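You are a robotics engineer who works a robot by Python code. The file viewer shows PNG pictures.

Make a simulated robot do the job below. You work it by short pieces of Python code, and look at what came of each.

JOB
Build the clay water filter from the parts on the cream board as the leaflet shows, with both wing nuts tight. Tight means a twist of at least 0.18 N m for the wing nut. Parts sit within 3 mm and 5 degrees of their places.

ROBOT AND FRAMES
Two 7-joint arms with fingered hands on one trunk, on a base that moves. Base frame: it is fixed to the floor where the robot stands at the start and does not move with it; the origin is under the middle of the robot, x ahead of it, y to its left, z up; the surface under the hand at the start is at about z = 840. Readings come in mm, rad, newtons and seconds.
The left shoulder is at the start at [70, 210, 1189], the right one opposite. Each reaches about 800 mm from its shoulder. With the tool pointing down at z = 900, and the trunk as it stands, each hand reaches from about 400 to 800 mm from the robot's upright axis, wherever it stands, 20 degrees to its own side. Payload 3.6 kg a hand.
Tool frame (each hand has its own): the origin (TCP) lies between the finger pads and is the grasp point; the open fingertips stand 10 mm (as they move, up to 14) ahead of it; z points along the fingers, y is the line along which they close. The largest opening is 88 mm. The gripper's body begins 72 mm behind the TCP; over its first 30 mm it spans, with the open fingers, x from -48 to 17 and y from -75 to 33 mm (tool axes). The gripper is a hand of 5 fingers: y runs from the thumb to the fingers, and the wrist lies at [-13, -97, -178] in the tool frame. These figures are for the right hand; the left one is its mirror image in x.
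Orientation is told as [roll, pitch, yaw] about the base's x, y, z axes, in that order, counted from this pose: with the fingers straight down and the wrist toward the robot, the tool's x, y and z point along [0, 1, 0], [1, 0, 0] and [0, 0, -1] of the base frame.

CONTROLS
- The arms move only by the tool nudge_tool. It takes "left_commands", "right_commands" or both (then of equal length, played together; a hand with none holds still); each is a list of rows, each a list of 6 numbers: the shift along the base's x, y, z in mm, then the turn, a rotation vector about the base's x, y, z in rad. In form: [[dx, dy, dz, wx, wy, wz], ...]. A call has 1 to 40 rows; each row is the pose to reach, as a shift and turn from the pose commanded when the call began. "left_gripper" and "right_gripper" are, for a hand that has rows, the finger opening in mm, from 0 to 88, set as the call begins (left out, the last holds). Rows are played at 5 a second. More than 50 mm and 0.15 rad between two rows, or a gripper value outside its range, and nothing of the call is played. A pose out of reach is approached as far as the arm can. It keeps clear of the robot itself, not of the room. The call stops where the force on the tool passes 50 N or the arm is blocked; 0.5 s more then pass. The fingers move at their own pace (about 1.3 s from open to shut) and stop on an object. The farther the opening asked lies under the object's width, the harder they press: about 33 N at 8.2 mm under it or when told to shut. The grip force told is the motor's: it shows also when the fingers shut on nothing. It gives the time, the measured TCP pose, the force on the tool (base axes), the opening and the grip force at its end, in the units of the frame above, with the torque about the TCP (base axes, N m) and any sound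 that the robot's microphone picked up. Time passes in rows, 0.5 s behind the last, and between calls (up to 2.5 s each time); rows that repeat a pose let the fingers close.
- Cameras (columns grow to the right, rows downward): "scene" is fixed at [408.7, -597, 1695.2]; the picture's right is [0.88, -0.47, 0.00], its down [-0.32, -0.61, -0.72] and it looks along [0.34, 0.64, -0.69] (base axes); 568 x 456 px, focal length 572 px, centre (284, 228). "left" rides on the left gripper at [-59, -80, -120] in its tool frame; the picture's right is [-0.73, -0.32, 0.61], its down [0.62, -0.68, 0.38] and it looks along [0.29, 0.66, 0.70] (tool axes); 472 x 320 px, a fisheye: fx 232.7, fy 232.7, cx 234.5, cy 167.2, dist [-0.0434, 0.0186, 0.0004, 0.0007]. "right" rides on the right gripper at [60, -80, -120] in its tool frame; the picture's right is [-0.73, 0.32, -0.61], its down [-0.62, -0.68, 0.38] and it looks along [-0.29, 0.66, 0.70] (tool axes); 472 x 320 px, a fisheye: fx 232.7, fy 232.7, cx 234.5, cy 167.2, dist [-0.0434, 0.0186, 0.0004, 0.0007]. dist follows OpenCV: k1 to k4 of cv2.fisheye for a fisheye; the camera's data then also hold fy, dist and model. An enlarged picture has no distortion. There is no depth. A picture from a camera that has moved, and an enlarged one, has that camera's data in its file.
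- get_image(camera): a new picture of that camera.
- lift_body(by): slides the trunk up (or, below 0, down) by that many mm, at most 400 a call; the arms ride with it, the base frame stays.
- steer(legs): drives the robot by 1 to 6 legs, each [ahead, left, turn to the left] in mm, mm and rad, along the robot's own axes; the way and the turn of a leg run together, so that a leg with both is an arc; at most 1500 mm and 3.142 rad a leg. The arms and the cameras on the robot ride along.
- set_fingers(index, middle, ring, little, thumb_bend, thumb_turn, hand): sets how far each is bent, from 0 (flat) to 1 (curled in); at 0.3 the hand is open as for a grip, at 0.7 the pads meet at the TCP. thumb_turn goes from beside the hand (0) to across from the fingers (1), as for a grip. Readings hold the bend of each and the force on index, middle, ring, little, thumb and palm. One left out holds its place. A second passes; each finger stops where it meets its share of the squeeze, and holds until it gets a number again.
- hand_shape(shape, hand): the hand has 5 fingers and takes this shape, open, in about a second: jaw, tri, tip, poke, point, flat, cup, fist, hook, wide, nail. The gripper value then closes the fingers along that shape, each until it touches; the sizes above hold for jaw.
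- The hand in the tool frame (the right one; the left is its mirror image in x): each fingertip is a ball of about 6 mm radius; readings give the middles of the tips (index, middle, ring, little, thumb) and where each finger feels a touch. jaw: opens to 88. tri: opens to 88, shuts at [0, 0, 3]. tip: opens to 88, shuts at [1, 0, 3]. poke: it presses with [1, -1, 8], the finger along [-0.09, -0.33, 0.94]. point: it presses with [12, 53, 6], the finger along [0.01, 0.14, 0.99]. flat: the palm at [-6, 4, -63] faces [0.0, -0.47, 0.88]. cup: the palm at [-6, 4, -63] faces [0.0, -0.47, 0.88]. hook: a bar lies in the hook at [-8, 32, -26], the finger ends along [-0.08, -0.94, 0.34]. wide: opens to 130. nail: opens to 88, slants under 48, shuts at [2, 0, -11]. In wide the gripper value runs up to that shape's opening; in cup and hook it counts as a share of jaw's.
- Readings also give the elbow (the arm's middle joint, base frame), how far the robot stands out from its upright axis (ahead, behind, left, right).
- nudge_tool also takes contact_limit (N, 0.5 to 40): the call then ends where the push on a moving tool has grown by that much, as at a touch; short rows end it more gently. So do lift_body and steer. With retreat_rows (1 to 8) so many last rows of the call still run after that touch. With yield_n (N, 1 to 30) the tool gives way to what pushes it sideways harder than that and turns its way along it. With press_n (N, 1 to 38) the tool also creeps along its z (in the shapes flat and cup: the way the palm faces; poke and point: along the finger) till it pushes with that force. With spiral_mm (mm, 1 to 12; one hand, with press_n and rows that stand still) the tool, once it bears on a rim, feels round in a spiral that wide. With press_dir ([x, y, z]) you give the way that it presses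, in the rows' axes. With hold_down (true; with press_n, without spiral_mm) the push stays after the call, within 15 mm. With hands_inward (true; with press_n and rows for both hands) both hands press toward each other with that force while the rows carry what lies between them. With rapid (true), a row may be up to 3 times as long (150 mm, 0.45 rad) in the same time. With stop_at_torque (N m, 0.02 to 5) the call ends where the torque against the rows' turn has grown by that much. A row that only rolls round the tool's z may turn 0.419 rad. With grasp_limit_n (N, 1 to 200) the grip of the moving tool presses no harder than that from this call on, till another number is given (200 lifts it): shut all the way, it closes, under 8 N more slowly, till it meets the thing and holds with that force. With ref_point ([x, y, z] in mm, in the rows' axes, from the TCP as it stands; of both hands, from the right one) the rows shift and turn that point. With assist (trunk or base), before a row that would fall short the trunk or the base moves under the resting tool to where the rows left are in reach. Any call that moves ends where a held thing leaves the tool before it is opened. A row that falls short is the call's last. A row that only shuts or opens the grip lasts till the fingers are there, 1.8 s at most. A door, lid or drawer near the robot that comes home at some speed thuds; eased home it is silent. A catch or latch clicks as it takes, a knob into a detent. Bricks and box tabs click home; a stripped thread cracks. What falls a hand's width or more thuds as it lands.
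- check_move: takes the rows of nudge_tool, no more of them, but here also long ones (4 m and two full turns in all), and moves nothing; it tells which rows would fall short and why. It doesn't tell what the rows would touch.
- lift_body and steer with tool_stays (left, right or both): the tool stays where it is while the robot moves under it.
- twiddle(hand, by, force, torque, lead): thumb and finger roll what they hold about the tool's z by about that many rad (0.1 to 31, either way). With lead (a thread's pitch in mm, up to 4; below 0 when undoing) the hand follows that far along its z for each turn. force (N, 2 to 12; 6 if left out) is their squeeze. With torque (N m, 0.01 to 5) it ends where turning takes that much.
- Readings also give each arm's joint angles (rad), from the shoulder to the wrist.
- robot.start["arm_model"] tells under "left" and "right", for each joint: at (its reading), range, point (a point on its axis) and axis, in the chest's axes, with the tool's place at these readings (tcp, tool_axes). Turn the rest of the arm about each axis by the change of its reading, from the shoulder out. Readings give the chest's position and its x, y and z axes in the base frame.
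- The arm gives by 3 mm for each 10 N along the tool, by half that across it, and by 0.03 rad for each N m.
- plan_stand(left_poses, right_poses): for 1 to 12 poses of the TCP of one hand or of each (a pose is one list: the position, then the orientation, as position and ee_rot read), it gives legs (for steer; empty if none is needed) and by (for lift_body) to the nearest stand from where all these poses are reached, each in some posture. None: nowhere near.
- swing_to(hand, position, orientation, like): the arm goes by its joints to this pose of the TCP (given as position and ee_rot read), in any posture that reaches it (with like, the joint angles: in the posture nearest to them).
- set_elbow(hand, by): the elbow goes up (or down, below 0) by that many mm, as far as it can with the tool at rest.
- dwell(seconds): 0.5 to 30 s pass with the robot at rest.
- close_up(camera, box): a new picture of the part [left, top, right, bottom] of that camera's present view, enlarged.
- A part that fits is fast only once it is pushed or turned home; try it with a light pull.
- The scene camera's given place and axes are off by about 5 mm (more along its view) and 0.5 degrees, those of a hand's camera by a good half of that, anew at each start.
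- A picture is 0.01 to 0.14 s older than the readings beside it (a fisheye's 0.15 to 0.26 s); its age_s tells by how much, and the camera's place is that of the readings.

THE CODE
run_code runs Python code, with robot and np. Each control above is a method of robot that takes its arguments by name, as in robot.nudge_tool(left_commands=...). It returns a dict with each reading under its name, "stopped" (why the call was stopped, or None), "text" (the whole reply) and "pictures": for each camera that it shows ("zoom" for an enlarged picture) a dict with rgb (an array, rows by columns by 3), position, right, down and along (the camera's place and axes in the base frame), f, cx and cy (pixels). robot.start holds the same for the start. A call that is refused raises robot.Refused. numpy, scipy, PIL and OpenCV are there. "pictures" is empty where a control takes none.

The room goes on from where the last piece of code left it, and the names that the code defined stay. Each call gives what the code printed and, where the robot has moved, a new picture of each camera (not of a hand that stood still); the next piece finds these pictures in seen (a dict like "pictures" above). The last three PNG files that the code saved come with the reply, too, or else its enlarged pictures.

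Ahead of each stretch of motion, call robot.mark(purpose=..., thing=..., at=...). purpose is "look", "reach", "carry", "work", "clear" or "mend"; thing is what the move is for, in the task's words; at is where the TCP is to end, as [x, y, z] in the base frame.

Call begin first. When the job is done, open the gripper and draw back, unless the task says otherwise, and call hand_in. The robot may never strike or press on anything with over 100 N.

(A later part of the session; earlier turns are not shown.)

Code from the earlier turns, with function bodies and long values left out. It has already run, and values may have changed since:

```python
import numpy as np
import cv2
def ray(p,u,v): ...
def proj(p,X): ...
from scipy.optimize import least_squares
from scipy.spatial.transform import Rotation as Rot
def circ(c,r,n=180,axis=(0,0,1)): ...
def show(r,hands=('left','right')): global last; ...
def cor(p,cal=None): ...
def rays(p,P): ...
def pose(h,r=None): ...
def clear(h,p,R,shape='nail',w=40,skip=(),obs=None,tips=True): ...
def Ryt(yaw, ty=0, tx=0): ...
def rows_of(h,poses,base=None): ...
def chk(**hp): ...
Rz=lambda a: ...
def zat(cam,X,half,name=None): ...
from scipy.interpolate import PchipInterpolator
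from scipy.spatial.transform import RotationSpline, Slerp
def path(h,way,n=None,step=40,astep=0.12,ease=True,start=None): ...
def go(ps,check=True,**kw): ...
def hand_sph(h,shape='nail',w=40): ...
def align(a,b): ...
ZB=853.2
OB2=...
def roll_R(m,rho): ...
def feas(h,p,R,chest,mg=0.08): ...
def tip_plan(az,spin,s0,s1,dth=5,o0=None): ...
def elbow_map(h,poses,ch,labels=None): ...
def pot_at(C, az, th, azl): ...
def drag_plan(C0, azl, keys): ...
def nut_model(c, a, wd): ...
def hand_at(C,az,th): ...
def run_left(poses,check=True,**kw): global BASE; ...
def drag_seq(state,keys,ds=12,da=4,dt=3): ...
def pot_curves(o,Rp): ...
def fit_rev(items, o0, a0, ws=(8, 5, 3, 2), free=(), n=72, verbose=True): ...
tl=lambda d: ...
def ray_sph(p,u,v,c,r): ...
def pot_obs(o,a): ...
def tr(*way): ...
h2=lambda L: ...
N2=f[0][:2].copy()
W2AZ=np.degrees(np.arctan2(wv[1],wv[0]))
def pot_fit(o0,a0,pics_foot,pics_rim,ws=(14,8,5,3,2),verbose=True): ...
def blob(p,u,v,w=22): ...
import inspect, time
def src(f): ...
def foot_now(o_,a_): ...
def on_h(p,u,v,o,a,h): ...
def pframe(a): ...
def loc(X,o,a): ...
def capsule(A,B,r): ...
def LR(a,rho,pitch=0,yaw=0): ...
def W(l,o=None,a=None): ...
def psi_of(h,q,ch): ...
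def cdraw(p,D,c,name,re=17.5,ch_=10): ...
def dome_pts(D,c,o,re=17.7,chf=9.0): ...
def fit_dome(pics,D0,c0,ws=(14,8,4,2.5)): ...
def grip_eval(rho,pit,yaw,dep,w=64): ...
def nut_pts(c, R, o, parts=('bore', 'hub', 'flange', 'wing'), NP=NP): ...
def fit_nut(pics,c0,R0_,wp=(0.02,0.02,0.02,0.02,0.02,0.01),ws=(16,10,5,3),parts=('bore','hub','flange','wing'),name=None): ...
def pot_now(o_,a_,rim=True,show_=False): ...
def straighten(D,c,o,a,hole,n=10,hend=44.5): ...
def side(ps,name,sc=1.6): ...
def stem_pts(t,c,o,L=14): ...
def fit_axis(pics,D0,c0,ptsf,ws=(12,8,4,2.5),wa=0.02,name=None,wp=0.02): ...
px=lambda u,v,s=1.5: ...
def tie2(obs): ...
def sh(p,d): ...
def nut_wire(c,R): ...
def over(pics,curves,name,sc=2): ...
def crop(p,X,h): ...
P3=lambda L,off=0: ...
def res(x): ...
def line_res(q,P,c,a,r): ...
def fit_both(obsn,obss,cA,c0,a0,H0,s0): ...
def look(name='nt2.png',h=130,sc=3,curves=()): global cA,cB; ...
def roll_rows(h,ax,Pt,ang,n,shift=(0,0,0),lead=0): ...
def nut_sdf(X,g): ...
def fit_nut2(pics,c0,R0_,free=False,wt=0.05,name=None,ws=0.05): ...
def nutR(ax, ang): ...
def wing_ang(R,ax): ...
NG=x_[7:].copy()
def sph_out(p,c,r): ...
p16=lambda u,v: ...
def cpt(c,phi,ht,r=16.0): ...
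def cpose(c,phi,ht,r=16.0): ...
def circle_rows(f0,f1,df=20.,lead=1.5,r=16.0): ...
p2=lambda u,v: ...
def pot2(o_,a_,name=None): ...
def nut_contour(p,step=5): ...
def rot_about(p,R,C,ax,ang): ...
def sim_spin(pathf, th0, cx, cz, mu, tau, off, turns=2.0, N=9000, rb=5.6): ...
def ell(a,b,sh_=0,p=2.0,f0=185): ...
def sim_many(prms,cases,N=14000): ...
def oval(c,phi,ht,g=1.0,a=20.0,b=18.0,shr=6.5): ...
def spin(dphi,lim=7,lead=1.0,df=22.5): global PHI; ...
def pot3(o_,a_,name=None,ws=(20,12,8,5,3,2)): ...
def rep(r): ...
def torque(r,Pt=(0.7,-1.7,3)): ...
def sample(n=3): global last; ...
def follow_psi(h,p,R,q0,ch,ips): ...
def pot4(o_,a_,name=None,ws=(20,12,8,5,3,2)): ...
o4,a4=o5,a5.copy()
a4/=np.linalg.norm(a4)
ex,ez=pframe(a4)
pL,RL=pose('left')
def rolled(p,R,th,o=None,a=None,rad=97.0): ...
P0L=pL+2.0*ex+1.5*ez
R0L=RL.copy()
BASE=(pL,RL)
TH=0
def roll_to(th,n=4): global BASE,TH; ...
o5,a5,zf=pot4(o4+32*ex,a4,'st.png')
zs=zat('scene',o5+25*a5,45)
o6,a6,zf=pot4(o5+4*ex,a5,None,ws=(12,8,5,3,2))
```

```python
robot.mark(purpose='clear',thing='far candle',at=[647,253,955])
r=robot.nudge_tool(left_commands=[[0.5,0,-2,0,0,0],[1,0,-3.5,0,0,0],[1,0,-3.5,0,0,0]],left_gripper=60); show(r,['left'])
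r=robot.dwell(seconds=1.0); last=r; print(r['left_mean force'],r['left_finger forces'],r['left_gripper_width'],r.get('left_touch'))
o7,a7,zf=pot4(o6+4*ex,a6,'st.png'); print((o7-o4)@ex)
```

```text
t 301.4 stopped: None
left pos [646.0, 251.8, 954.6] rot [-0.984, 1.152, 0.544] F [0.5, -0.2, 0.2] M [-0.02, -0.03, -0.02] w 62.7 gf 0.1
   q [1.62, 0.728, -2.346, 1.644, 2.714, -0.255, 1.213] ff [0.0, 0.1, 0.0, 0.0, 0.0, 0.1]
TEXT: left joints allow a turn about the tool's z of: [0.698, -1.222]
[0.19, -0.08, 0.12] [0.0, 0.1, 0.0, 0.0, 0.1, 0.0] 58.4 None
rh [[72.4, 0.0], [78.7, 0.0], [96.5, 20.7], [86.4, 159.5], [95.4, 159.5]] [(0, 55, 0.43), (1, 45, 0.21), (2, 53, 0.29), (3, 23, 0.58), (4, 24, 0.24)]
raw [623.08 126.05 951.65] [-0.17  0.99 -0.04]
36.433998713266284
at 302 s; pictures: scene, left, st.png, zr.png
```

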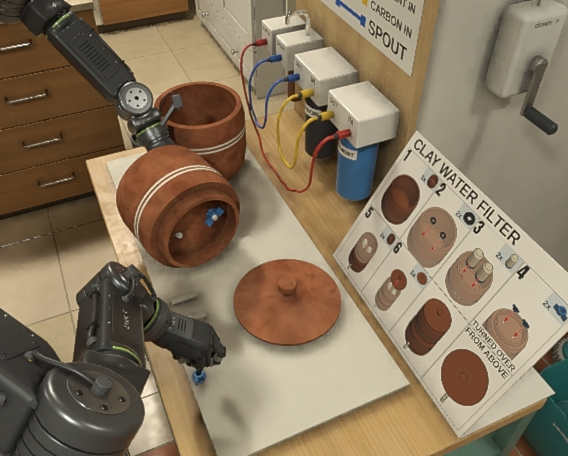

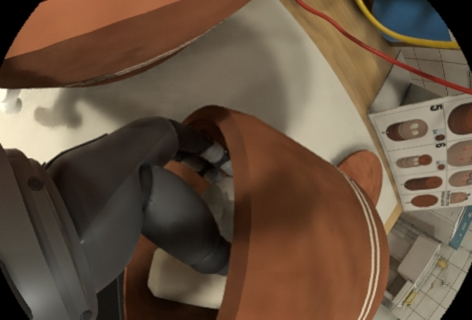

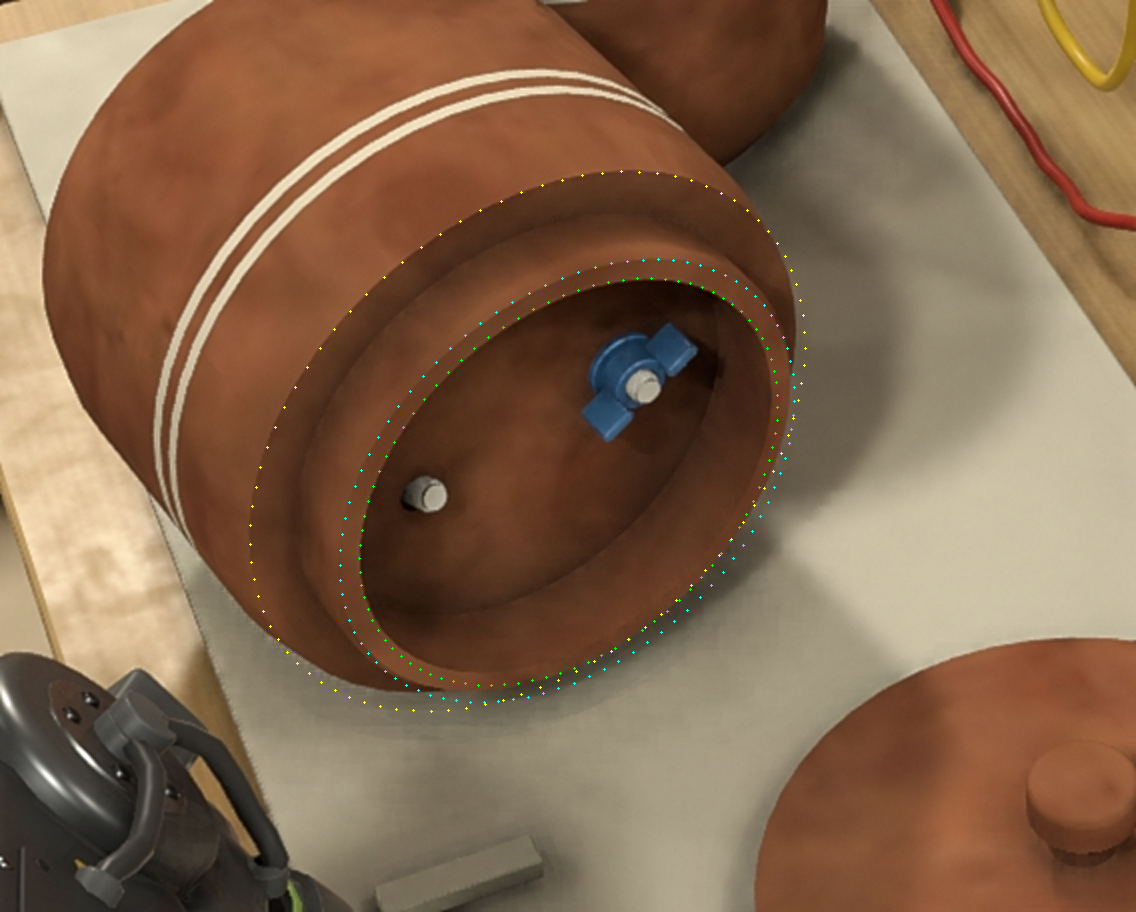

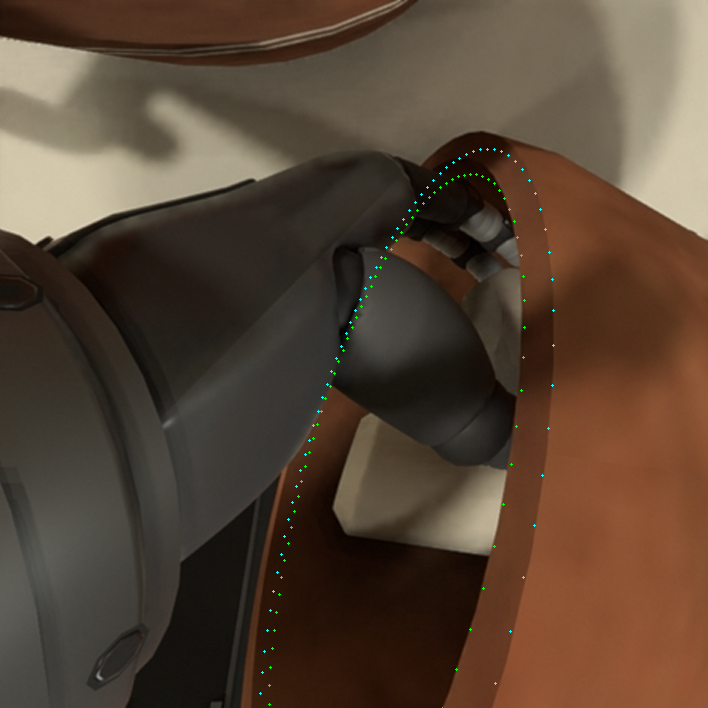

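```python
o7,a7,zf=pot4(o6,a6,'st.png',ws=(6,4,3,2)); o4,a4=o7,a7.copy(); a4[2]=0; a4/=np.linalg.norm(a4); ex,ez=pframe(a4)
z=zat('scene',o4+25*a4,45)
c1,R1,x1,_=fit_nut2([crop(z,W([37,6,22]),90)],W([37.3,6,31.3]),nutR(a4,25),wt=1.0,ws=0.05); X1=on_h(z,*proj(cor(z),c1)[0],o4,a4,31.3); print('nut1',loc(X1,o4,a4),wing_ang(R1,a4))
HF=loc(X1,o4,a4)[:2]; HF*=37.8/np.linalg.norm(HF); HN=-HF; print(HF,np.degrees(np.arctan2(HF[1],HF[0])))
Hn=W([*HN,35]); Dn=W([HN[0]-4,HN[1]-37,137]); cn=(Dn-Hn)/np.linalg.norm(Dn-Hn)
zB=zat('left',Dn-15*cn,60); cdraw(zB,Dn,cn,'zB.png',17.7,9)
over([z],[circ(W([*HN,30.3]),6,30,a4),circ(Dn-125*cn,4.3,20,cn),circ(W([*HF,19.3]),8.8,30,a4)],'zs.png',2)
```

```text
rh [[72.4, 0.0], [78.7, 0.0], [96.5, 20.7], [86.4, 159.5], [95.4, 159.5]] [(0, 63, 0.53), (1, 63, 0.14), (2, 51, 0.35), (3, 36, 0.17), (4, 37, 0.08)]
raw [624.41 132.52 948.17] [-0.16  0.99 -0.  ]
nut: inliers 88 of 96 x [-1.27  2.45  3.11  0.41 -0.03  1.62  0.  ]
nut1 [36.7   4.48 31.3 ] 29.64354557904695
[37.52  4.58] 6.962026782105957
at 302 s; pictures: zr.png, zB.png, zs.png
```

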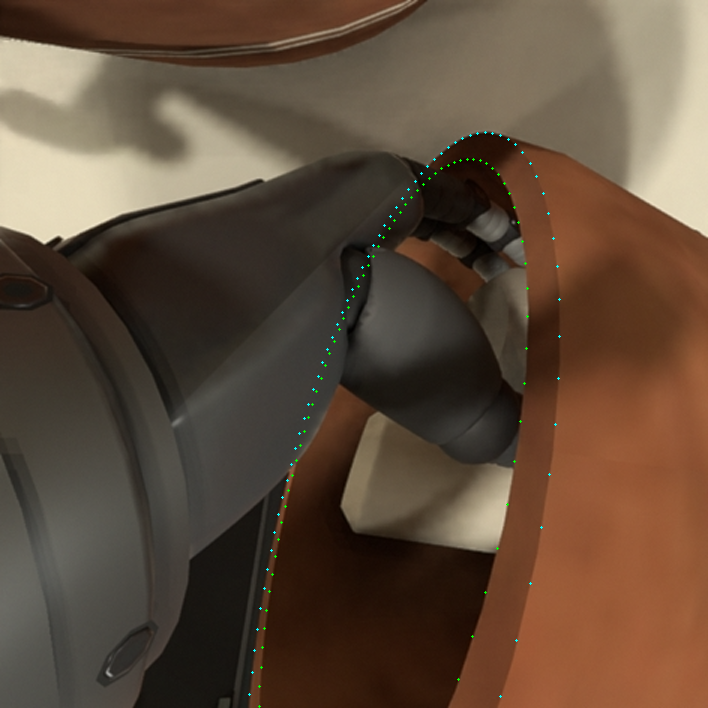

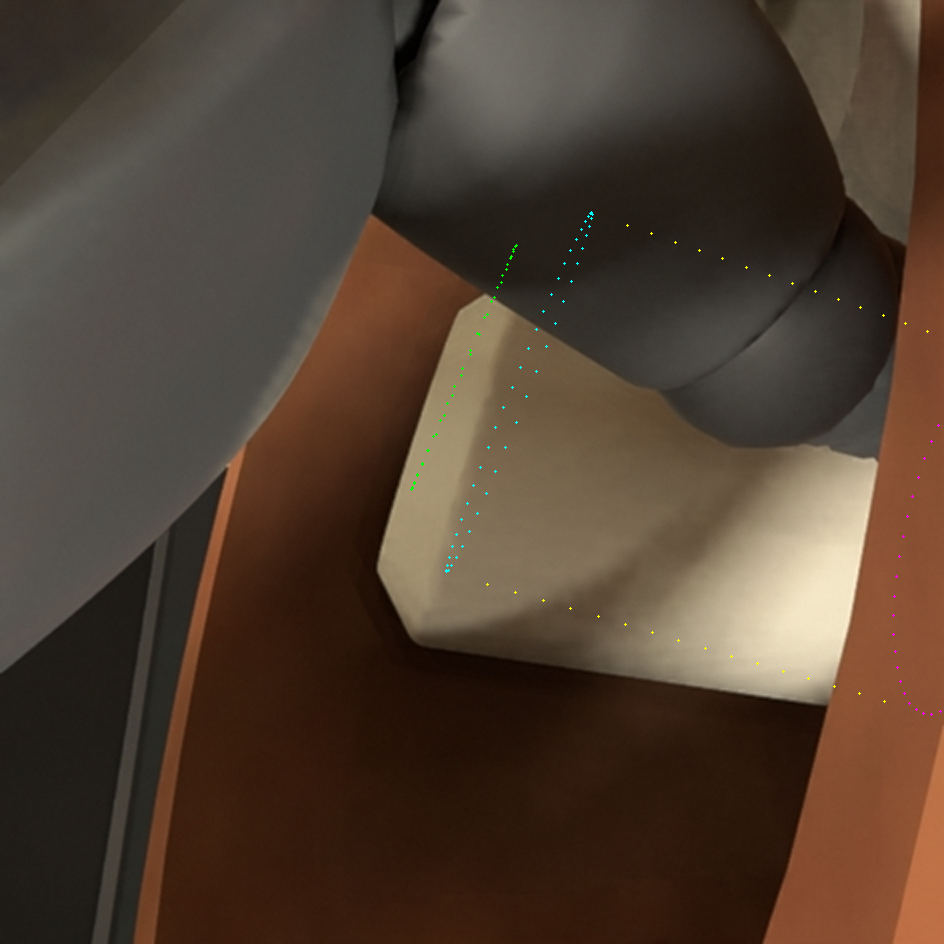

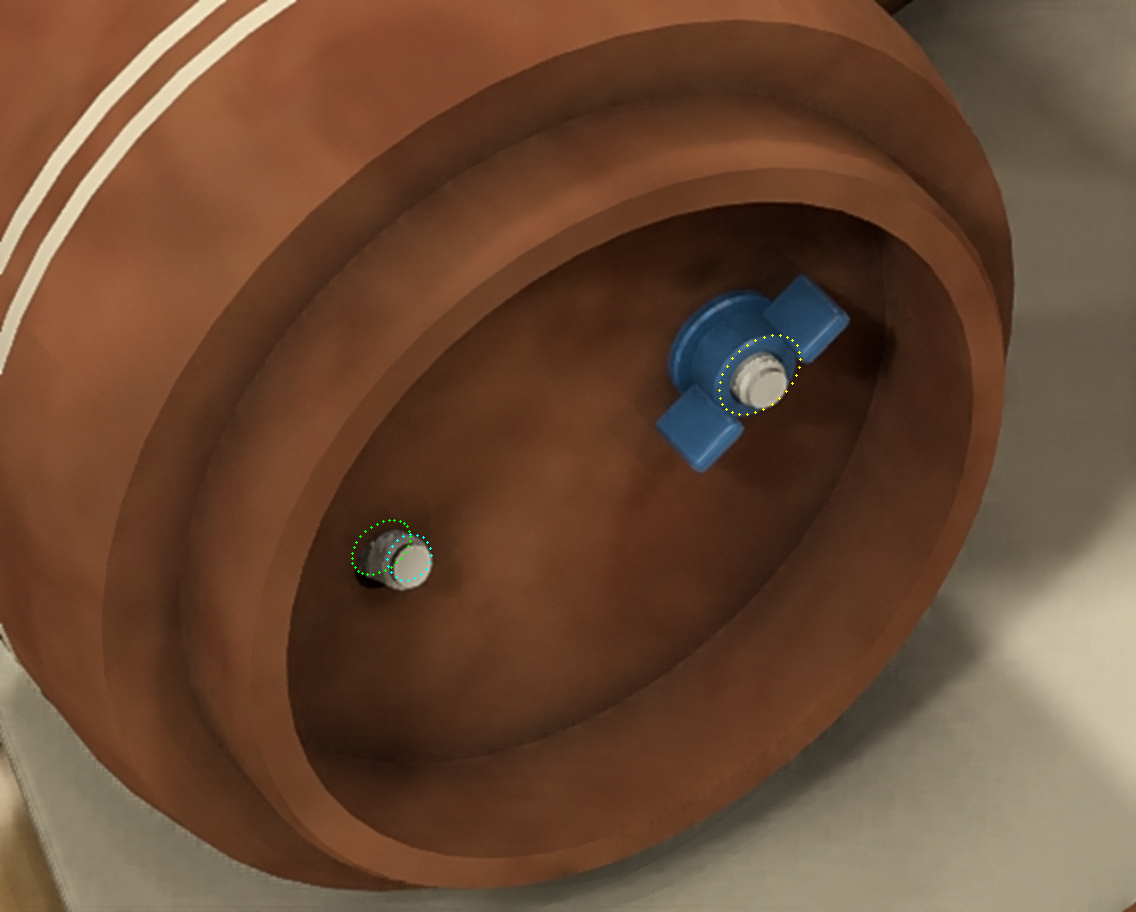

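```python
HF=37.8*np.array([np.cos(np.radians(10.5)),np.sin(np.radians(10.5))]); HN=-HF; Hn=W([*HN,35])
q=cor(zB); c_,d_=ray(q,*p2(420,440)); t=np.linspace(100,300,400); X=c_+np.outer(t,d_); i=np.argmin(np.abs(np.linalg.norm(X-Hn,axis=1)-109)+0.3*np.abs(np.degrees(np.arccos(((X-Hn)@a4)/np.linalg.norm(X-Hn,axis=1)))-20)); Dn=X[i]; cn=(Dn-Hn)/np.linalg.norm(Dn-Hn); print(loc(Dn,o4,a4),np.degrees(np.arccos(cn@a4)))
ob=dict(OB2); ob['pot']=pot_obs(o4,a4); ob['far']=capsule(W([*HF,43]),W([*HF,134]),26)
def grip_eval(rho,pit,yaw,dep,w=63):
    G=Dn-dep*cn; R=LR(a4,rho,pit,yaw); p=G-3*R[:,2]
    c=clear('left',p,R,'tri',w,obs=ob)
    Ra=align(cn,a4); G2=W([*HN,138-dep]); R2=Ra@R; p2_=G2-3*R2[:,2]
    c2=clear('left',p2_,R2,'tri',50,obs=ob)
    c3=clear('left',p,R,'tri',w,obs={'c':capsule(Dn-95*cn,Dn-5*cn,26)},tips=False)
    m=lambda c:min((v[0],k,v[1]) for k,v in c.items())
    return m(c),m(c2),c3['c'][0],(p,R),(p2_,R2)
res_=[]
for rho in (20,30,40,50,60,70,80):
  for pit in (-5,0,5,10,15,20):
    for yaw in (-25,-20,-15,-10,-5,0,5):
        e=grip_eval(rho,pit,yaw,24); res_.append((min(e[0][0],e[1][0],e[2]+3),rho,pit,yaw,*e[:3]))
res_.sort(reverse=True)
for r_ in res_[:15]: print(r_)
```

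```text
[-54.78 -40.04 138.75] 19.89056734310757
(4.1, 30, 15, -20, (4.1, 'pot', 53), (6.7, 'far', 42), 4.0)
(3.8, 30, 15, -25, (4.5, 'pot', 48), (3.8, 'far', 42), 4.4)
(2.4, 40, 15, -15, (2.4, 'pot', 53), (2.8, 'far', 42), 4.4)
(1.9, 30, 15, -15, (1.9, 'pot', 53), (7.3, 'pot', 37), 4.0)
(1.9, 30, 10, -25, (1.9, 'pot', 53), (7.0, 'far', 42), 4.9)
(1.4, 40, 20, -15, (3.6, 'pot', 39), (1.4, 'far', 42), 4.1)
(1.3, 30, 20, -15, (5.3, 'pot', 48), (1.3, 'pot', 34), 4.3)
(0.5, 40, 15, -10, (0.5, 'pot', 53), (5.7, 'pot', 37), 4.0)
(0.4, 20, 15, -25, (0.4, 'pot', 48), (0.8, 'pot', 27), 4.0)
(0.3, 40, 20, -10, (2.3, 'pot', 39), (0.3, 'pot', 37), 4.0)
(0.3, 40, 10, -25, (1.0, 'pot', 53), (0.3, 'far', 42), 7.0)
(0.3, 30, 20, -20, (5.7, 'pot', 48), (0.3, 'pot', 34), 4.0)
(0.1, 30, 10, -20, (0.1, 'pot', 53), (9.2, 'far', 42), 4.3)
(0.1, 20, 15, -20, (0.1, 'pot', 48), (3.3, 'pot', 27), 4.4)
(0.0, 30, 20, -10, (1.7, 'pot', 54), (0.0, 'pot', 37), 4.8)
at 302 s; pictures: none, as the robot has not moved
```

```python
from scipy.optimize import minimize
e=grip_eval(30,14,-18,22); print(e[:3]); (Gp,GR),(Ep,ER)=e[3],e[4]
ob['near']=capsule(Dn-95*cn,Dn-3*cn,26); obn={k:ob[k] for k in ('pot','far','near','lower','tap','board')}
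def minclear(h,ps,w,obs,shape='tri'):
    s=hand_sph(h,shape,w); X=np.concatenate([s[:,:3]@R.T+p for p,R in ps]); rr=np.tile(s[:,3],len(ps))
    D=np.stack([f(X)-rr for f in obs.values()]).reshape(len(obs),len(ps),-1); return D.min(2)
def opt_path(h,start,end,w,obs,n=2,m=18,cap=12,x0=None,free_end=0):
    sl=Slerp([0,1],Rot.from_matrix([start[1],end[1]])); ts=np.linspace(0,1,n+2)[1:-1]
    def mk(x):
        way=[(start[0]*(1-t)+t*end[0]+x[6*i:6*i+3],Rot.from_rotvec(x[6*i+3:6*i+6]/150).as_matrix()@sl(t).as_matrix()) for i,t in enumerate(ts)]+[end]
        return way
    def samp(way):
        P=np.array([start[0]]+[w_[0] for w_ in way]); Rs=Rot.from_matrix([start[1]]+[w_[1] for w_ in way]); s=np.arange(len(P)); t=np.linspace(0,s[-1],m+1)[1:]
        return list(zip(PchipInterpolator(s,P)(t),Slerp(s,Rs)(t).as_matrix()))
    def cost(x):
        D=minclear(h,samp(mk(x)),w,obs); return (np.maximum(cap-D,0)**3).sum()/cap+0.02*(x**2).sum()
    s=minimize(cost,np.zeros(6*n) if x0 is None else x0,method='Powell',options=dict(maxfev=2500,xtol=0.5,ftol=1e-3)); return samp(mk(s.x)),s.x
pL,RL=pose('left'); appr=(a4-GR[:,2]+0.25*ez); appr/=np.linalg.norm(appr); pre=Gp+42*appr
print(minclear('left',[(Gp+s_*appr,GR) for s_ in (42,30,20,10,0)],63,obn).round(0),list(obn))
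t0=time.time(); PL,x=opt_path('left',(pL,RL),(pre,GR),62,obn,x0=np.r_[25*a4,0,0,0,25*a4,0,0,0]); print(time.time()-t0,x.round(0))
print(minclear('left',PL,62,obn).round(0)); print(np.array([loc(p,o4,a4) for p,R in PL]).round(0).T)
chk(left=PL+[(Gp,GR),(Ep,ER)])
```

```text
((3.3, 'pot', 48), (9.9, 'far', 42), 5.1)
[[13. 10.  8.  6.  3.]
 [52. 50. 49. 49. 48.]
 [15.  7.  4.  0.  3.]
 [61. 65. 67. 70. 73.]
 [60. 65. 68. 71. 76.]
 [29. 26. 24. 22. 19.]] ['pot', 'far', 'near', 'lower', 'tap', 'board']
5.681601047515869 [-13.  41.   1.   3.   0.   2.  15.  -4.   1.   0.  -0.  -0.]
[[13. 22. 30. 35. 38. 39. 37. 35. 34. 31. 29. 27. 27. 28. 27. 24. 19. 14.]
 [ 4.  8. 17. 26. 32. 34. 32. 27. 21. 17. 16. 17. 19. 22. 27. 33. 42. 52.]
 [49. 54. 50. 49. 49. 49. 47. 43. 38. 34. 32. 30. 27. 24. 20. 15. 15. 15.]
 [13. 12. 13. 15. 16. 17. 18. 21. 24. 28. 31. 32. 34. 37. 42. 48. 54. 61.]
 [72. 59. 49. 42. 38. 37. 38. 42. 49. 56. 61. 63. 62. 61. 60. 60. 61. 60.]
 [55. 54. 52. 51. 50. 49. 47. 46. 44. 43. 41. 40. 38. 37. 35. 33. 32. 30.]]
[[ 32.  24.  17.  12.   7.   6.   5.   3.   2.   0.  -1.  -2.  -4.  -9. -16. -25. -34. -44.]
 [  5.   4.   2.   1.  -1.  -2.  -4.  -5.  -7.  -8. -10. -11. -13. -15. -17. -19. -20. -22.]
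 [130. 145. 156. 165. 171. 173. 170. 164. 156. 147. 141. 139. 139. 141. 144. 148. 154. 161.]]
every row is in reach
left fingertips at the last pose, as now bent (base frame): [[595.0, 249.0, 915.0], [582.0, 256.0, 909.0], [565.0, 290.0, 964.0], [559.0, 300.0, 964.0], [551.0, 232.0, 971.0]]
at 302 s; pictures: scene
```

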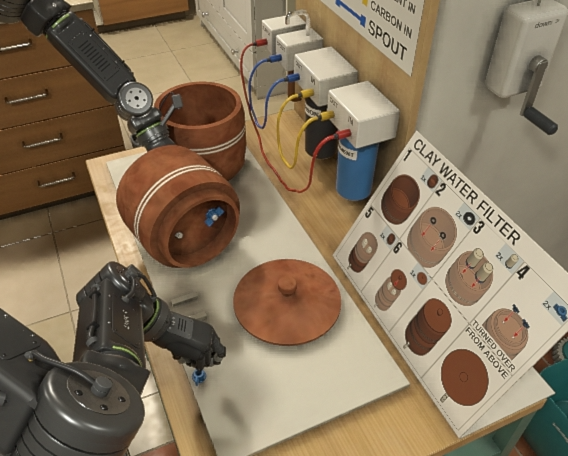

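```python
sl=Slerp([0,1],Rot.from_matrix([RL,GR]))
way=[(W([24,4,145]),sl(0.1).as_matrix()),(W([7,-2,165]),sl(0.3).as_matrix()),(W([-22,-13,167]),sl(0.7).as_matrix()),(pre,GR)]
PL=path('left',way,step=13,astep=0.1); D=minclear('left',PL,62,obn); print(len(PL)); print(D.round(0))
if D.min()>1.5:
    robot.mark(purpose='reach',thing='near candle',at=[float(v) for v in pre.round()])
    r=go({'left':PL+[PL[-1]]},left_gripper=63)
    zB=zat('left',Dn-35*cn,65); cdraw(zB,Dn,cn,'zB.png',17.7,9)
```

```text
12
[[ 5. 12. 19. 25. 31. 36. 38. 35. 30. 23. 17. 14.]
 [ 3.  4.  4. 11. 19. 26. 30. 34. 40. 45. 49. 52.]
 [47. 49. 52. 52. 49. 46. 39. 33. 28. 23. 17. 15.]
 [13. 12. 12. 12. 13. 17. 25. 34. 43. 52. 58. 61.]
 [81. 72. 64. 55. 47. 41. 43. 45. 47. 52. 57. 60.]
 [56. 56. 54. 53. 51. 48. 45. 41. 38. 34. 31. 30.]]
t 305.4 stopped: None
left pos [556.5, 285.4, 924.5] rot [-1.112, 0.991, 0.243] F [0.4, -0.4, 0.1] M [-0.02, 0.02, -0.01] w 61.3 gf 0.0
   q [1.365, 1.014, -2.15, 1.847, 2.241, -0.225, 1.15] ff [0.0, 0.1, 0.1, 0.1, 0.0, 0.0]
TEXT: left joints allow a turn about the tool's z of: [2.094, -1.571]
at 305 s; pictures: scene, left, zB.png
```

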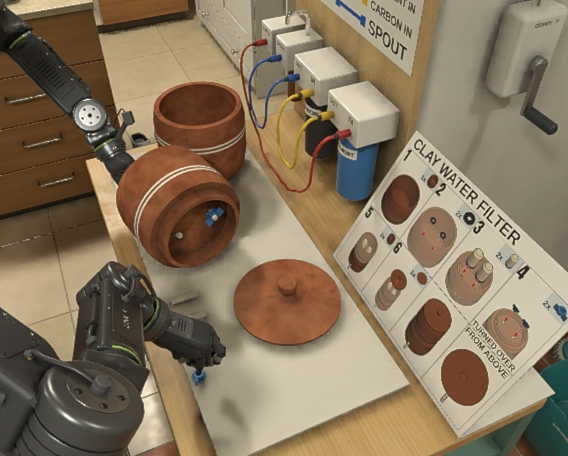

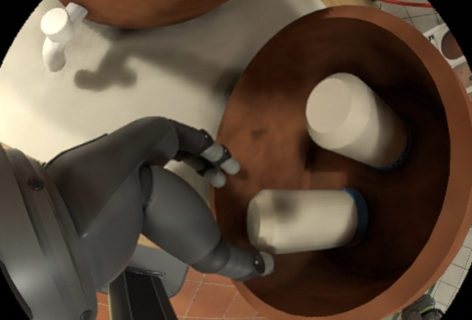

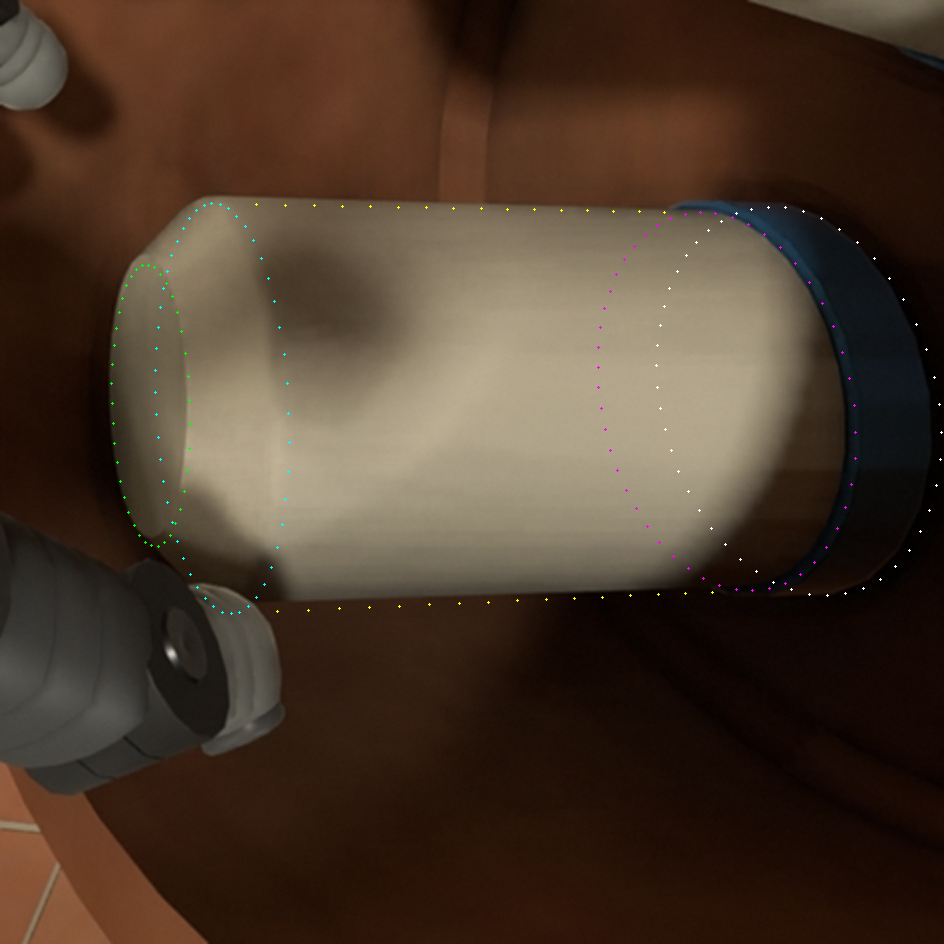

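```python
zl=zat('left',o4+150*a4,150); zf=zat('scene',o4+10*a4,75)
o7,a7=pot_fit(o4,a4,[zf],[zl],ws=(7,5,3,2)); print(o7,a7.round(3))
Dn,cn=fit_dome([zB],Dn,cn); print('near',Dn,loc(Dn,o7,a7),loc(Dn-109*cn,o7,a7),np.degrees(np.arccos(cn@a7)))
zA=zat('left',W([*HF,100]),65); Df,cf=fit_dome([zA],W([*HF,138]),a4); print('far',loc(Df,o7,a7),loc(Df-95*cf,o7,a7),np.degrees(np.arccos(cf@a7))); cdraw(zA,Df,cf,'zA.png',17.7,9)
zn=zat('right',[N2[0],N2[1],862],30)
def nut_contour_b(p,step=5):
    im=cv2.resize(np.asarray(p['rgb']).astype(np.float32),None,fx=2,fy=2,interpolation=cv2.INTER_CUBIC); im=cv2.GaussianBlur(im,(0,0),1.0)
    m=((im[...,2]-im[...,0])>8).astype(np.uint8); m=cv2.morphologyEx(m,cv2.MORPH_OPEN,np.ones((5,5)))
    m&=cv2.dilate(((im[...,2]-im[...,0])>25).astype(np.uint8),np.ones((21,21)))
    cs,_=cv2.findContours(m,cv2.RETR_EXTERNAL,cv2.CHAIN_APPROX_NONE); P=np.concatenate([c[:,0] for c in cs if len(c)>80])[::step]
    return (P+.5)/2-.5
def fit_nut_board(p,c0,az,name):
    q=cor(p); P=nut_contour_b(p); d=rays(q,P)[1]; o=np.array(q['position']); ss=np.arange(-24,24.1,0.6)
    def res(x):
        c=np.r_[x[:2],ZB+x[3]]; R=Rz(x[2]*3); t0=d@(c+[0,0,9]-o); X=((o-c)+d[:,None]*(t0[:,None,None]+ss[None,:,None]))@R
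        return np.r_[nut_sdf(X,NG).min(1)+0.08,x[3]*1.0]
    s=least_squares(res,np.r_[c0,az/3,0],loss='cauchy',f_scale=1.0); s=least_squares(res,s.x,loss='cauchy',f_scale=0.2)
    c=np.r_[s.x[:2],ZB+s.x[3]]; R=Rz(s.x[2]*3); print('nut',c,s.x[2]*3,int((np.abs(s.fun)<0.25).sum()),len(s.fun))
    over([p],[circ(c+12*R[:,2],8.8,50),circ(c,11.9,50),nut_wire(c,R)[-1]],name,2); return c,s.x[2]*3
cN2,W2AZ=fit_nut_board(zn,N2[:2],W2AZ,'zn.png')
```

```text
rh [[72.4, 0.0], [78.7, 0.0], [96.5, 20.7], [86.4, 159.5], [95.4, 159.5]] [(0, 64, 0.53), (1, 63, 0.24), (2, 52, 0.33), (3, 51, 0.08), (4, 59, 0.12)]
[624.48 132.86 947.86] [-0.16  0.99  0.  ]
dome fit inliers 88 of 88
near [548.85 260.64 906.85] [-54.52 -41.06 138.1 ] [-37.93  -8.5   35.41] 19.590620178093765
dome fit inliers 86 of 87
far [ 35.83   6.33 138.99] [36.58  6.02 43.99] 0.48975935816405264
nut [519.91 -85.68 852.72] 57.2454299684137 260 344
at 305 s; pictures: zA.png, zn.png
```

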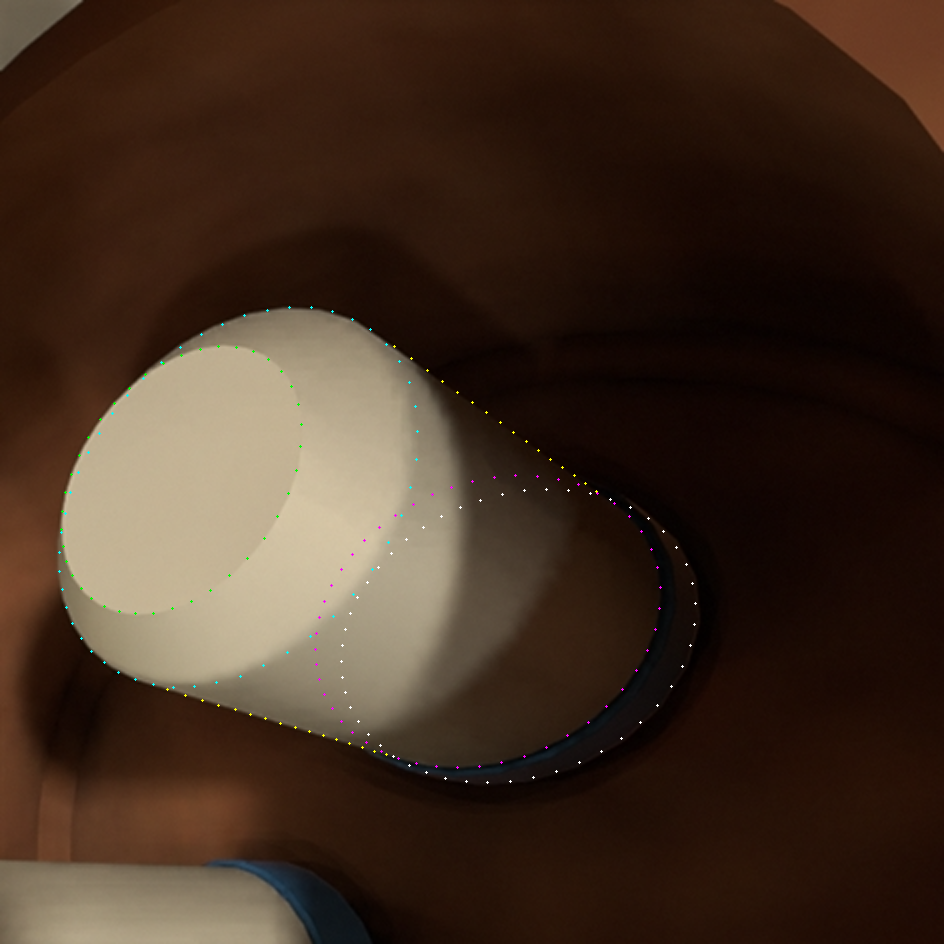

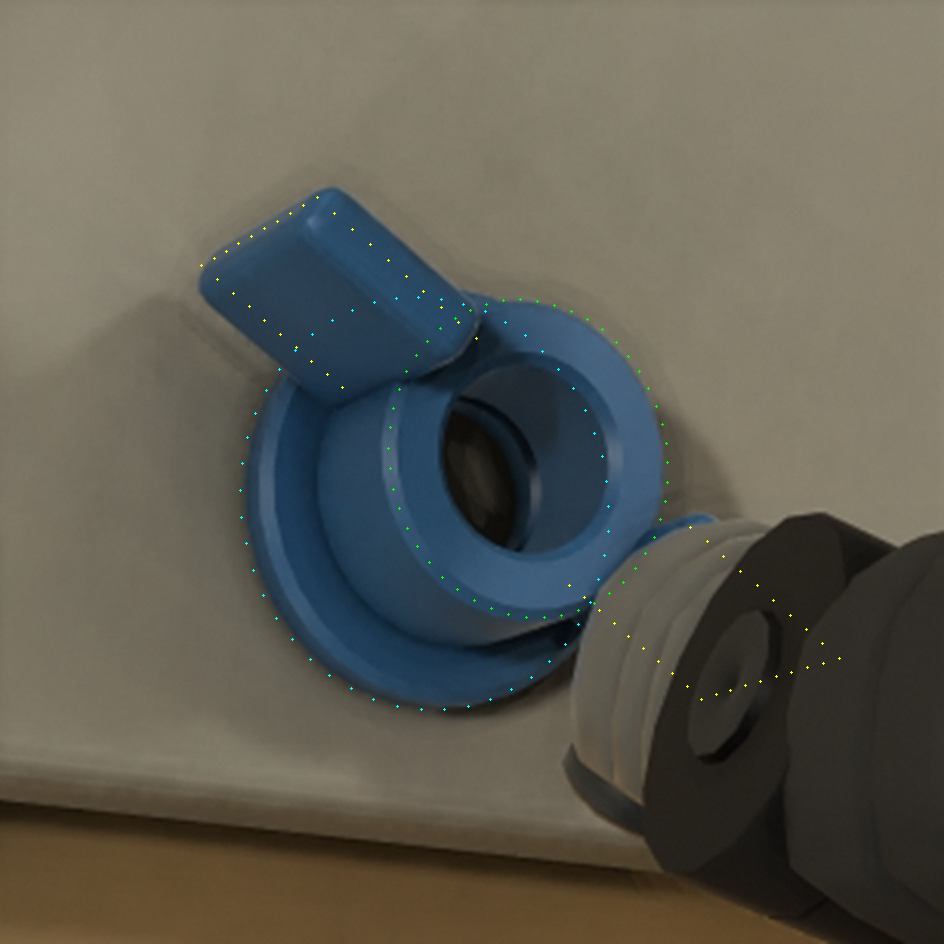

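```python
o4=o7; a4=a7.copy(); a4[2]=0; a4/=np.linalg.norm(a4); ex,ez=pframe(a4); HN=np.array([-37.4,-7.6]); HF=np.array([36.8,6.5])
ob['pot']=pot_obs(o4,a4); ob['far']=capsule(W([*HF,43]),W([*HF,134]),26); ob['near']=capsule(Dn-95*cn,Dn-5*cn,26); obn={k:ob[k] for k in ('pot','far','near','lower','tap','board')}
ob_=dict(ob); ob.pop('near')
for args in [(30,14,-18,22),(33,14,-16,22),(35,15,-15,21),(30,12,-18,21)]: print(args,grip_eval(*args)[:3])
e=grip_eval(32,14,-17,22); (Gp,GR),(Ep,ER)=e[3],e[4]; pL,RL=pose('left')
best=max(((minclear('left',path('left',[(Gp+20*appr+u*GR[:,1],GR),(Gp,GR)],n=8,step=12),63,obn)[[0,2]].min(),u) for u in (-3,-2,-1,0,1,2,3,4))); print(best)
PL=path('left',[(Gp+20*appr+best[1]*GR[:,1],GR),(Gp,GR)],n=8,step=12); print(minclear('left',PL,63,obn).round(0))
Rn=Ryt(-28); Pn=np.array([cN2[0],cN2[1],865.0])-Rn@np.array([-0.3,1.0,0])
PR=path('right',[(Pn+[0,0,18],Rn),(Pn,Rn)],n=len(PL),step=12)
chk(left=PL,right=PR)
```

```text
(30, 14, -18, 22) ((2.5, 'pot', 48), (10.4, 'far', 42), 5.1)
(33, 14, -16, 22) ((2.1, 'pot', 53), (9.6, 'far', 42), 5.1)
(35, 15, -15, 21) ((3.2, 'pot', 53), (9.2, 'pot', 37), 5.7)
(30, 12, -18, 21) ((1.7, 'pot', 48), (11.9, 'far', 42), 5.7)
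(np.float64(2.4821080897229244), 4)
[[11.  8.  7.  6.  6.  4.  4.  2.]
 [51. 51. 50. 50. 49. 48. 47. 47.]
 [16. 13.  9.  6.  5.  3.  3.  3.]
 [61. 63. 65. 67. 70. 73. 75. 76.]
 [60. 61. 61. 64. 67. 71. 74. 76.]
 [27. 24. 21. 20. 19. 18. 18. 18.]]
every row is in reach
left fingertips at the last pose, as now bent (base frame): [[583.0, 244.0, 887.0], [569.0, 247.0, 880.0], [541.0, 292.0, 921.0], [534.0, 300.0, 918.0], [534.0, 237.0, 946.0]]
right fingertips at the last pose, as now bent (base frame): [[542.0, -88.0, 861.0], [535.0, -101.0, 862.0], [504.0, -100.0, 912.0], [499.0, -107.0, 916.0], [499.0, -73.0, 861.0]]
at 305 s; pictures: scene
```

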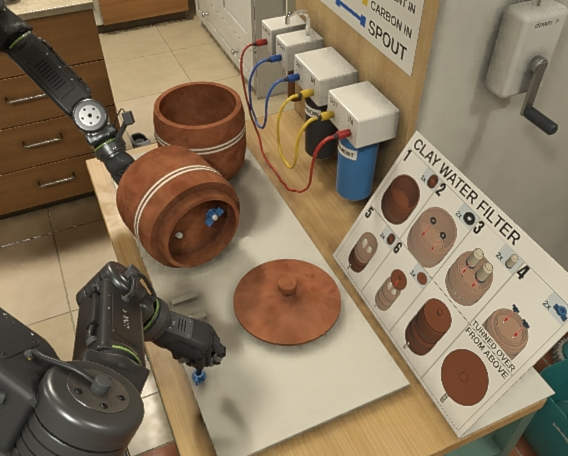

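```python
robot.mark(purpose='reach',thing='near candle (left hand), second wing nut (right hand)',at=[float(v) for v in Gp.round()])
r=go({'left':PL+[PL[-1]],'right':PR+[PR[-1]]}); print(Gp,Pn,r['left_fingertips'],r['right_fingertips'],r.get('left_touch'))
zB=zat('left',Dn-35*cn,75); Dn2,cn2=fit_dome([zB],Dn,cn,ws=(10,6,4,2.5)); cdraw(zB,Dn2,cn2,'zB.png',17.7,9)
p,R=pose('left'); print('grip point in tool',R.T@(Dn2-22*cn2-p),R.T@cn2)
zn=zat('right',cN2+[0,0,9],32); cN2b,_=fit_nut_board(zn,cN2[:2],W2AZ,'zn.png'); p,R=pose('right'); print('nut in tool',R.T@(cN2b-p))
```

```text
t 307.8 stopped: None
left pos [555.3, 244.3, 915.3] rot [-1.123, 0.971, 0.243] F [-0.3, 0.2, 0.7] M [0.03, 0.0, -0.01] w 61.3 gf 0.1
   q [1.435, 0.855, -2.295, 1.859, 2.217, -0.04, 1.269] ff [0.0, 0.1, 0.1, 0.0, 0.1, 0.0]
right pos [519.1, -84.5, 865.7] rot [-0.001, 0.001, -0.49] F [-0.6, 0.0, -0.2] M [0.03, -0.03, -0.02] w 30.7 gf 0.1
   q [1.115, 0.995, -1.995, 2.161, 0.222, -1.377, 2.103] ff [0.0, 0.0, 0.0, 0.0, 0.0, 0.1]
TEXT: left joints allow a turn about the tool's z of: [0.349, -1.745] | right joints allow a turn about the tool's z of: [0.0, -1.396]
[555.83 243.58 914.14] [519.17 -84.94 865.  ] [[-8.2, 37.6, 2.5], [8.3, 37.2, 3.6], [21.3, -6.5, -45.4], [29.7, -6.7, -52.4], [0.2, -38.1, 2.1]] [[7.3, 21.6, 3.9], [-6.9, 22.3, 3.0], [-20.9, -6.4, -46.8], [-30.7, -6.5, -52.4], [0.2, -23.3, 3.0]] None
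dome fit inliers 55 of 57
grip point in tool [-0.78  1.55  5.26] [ 0.63  0.22 -0.75]
nut [522.35 -86.48 852.21] 57.36443391123734 278 469
nut in tool [-0.2   3.81 13.49]
at 308 s; pictures: scene, right, left, zB.png, zn.png
```

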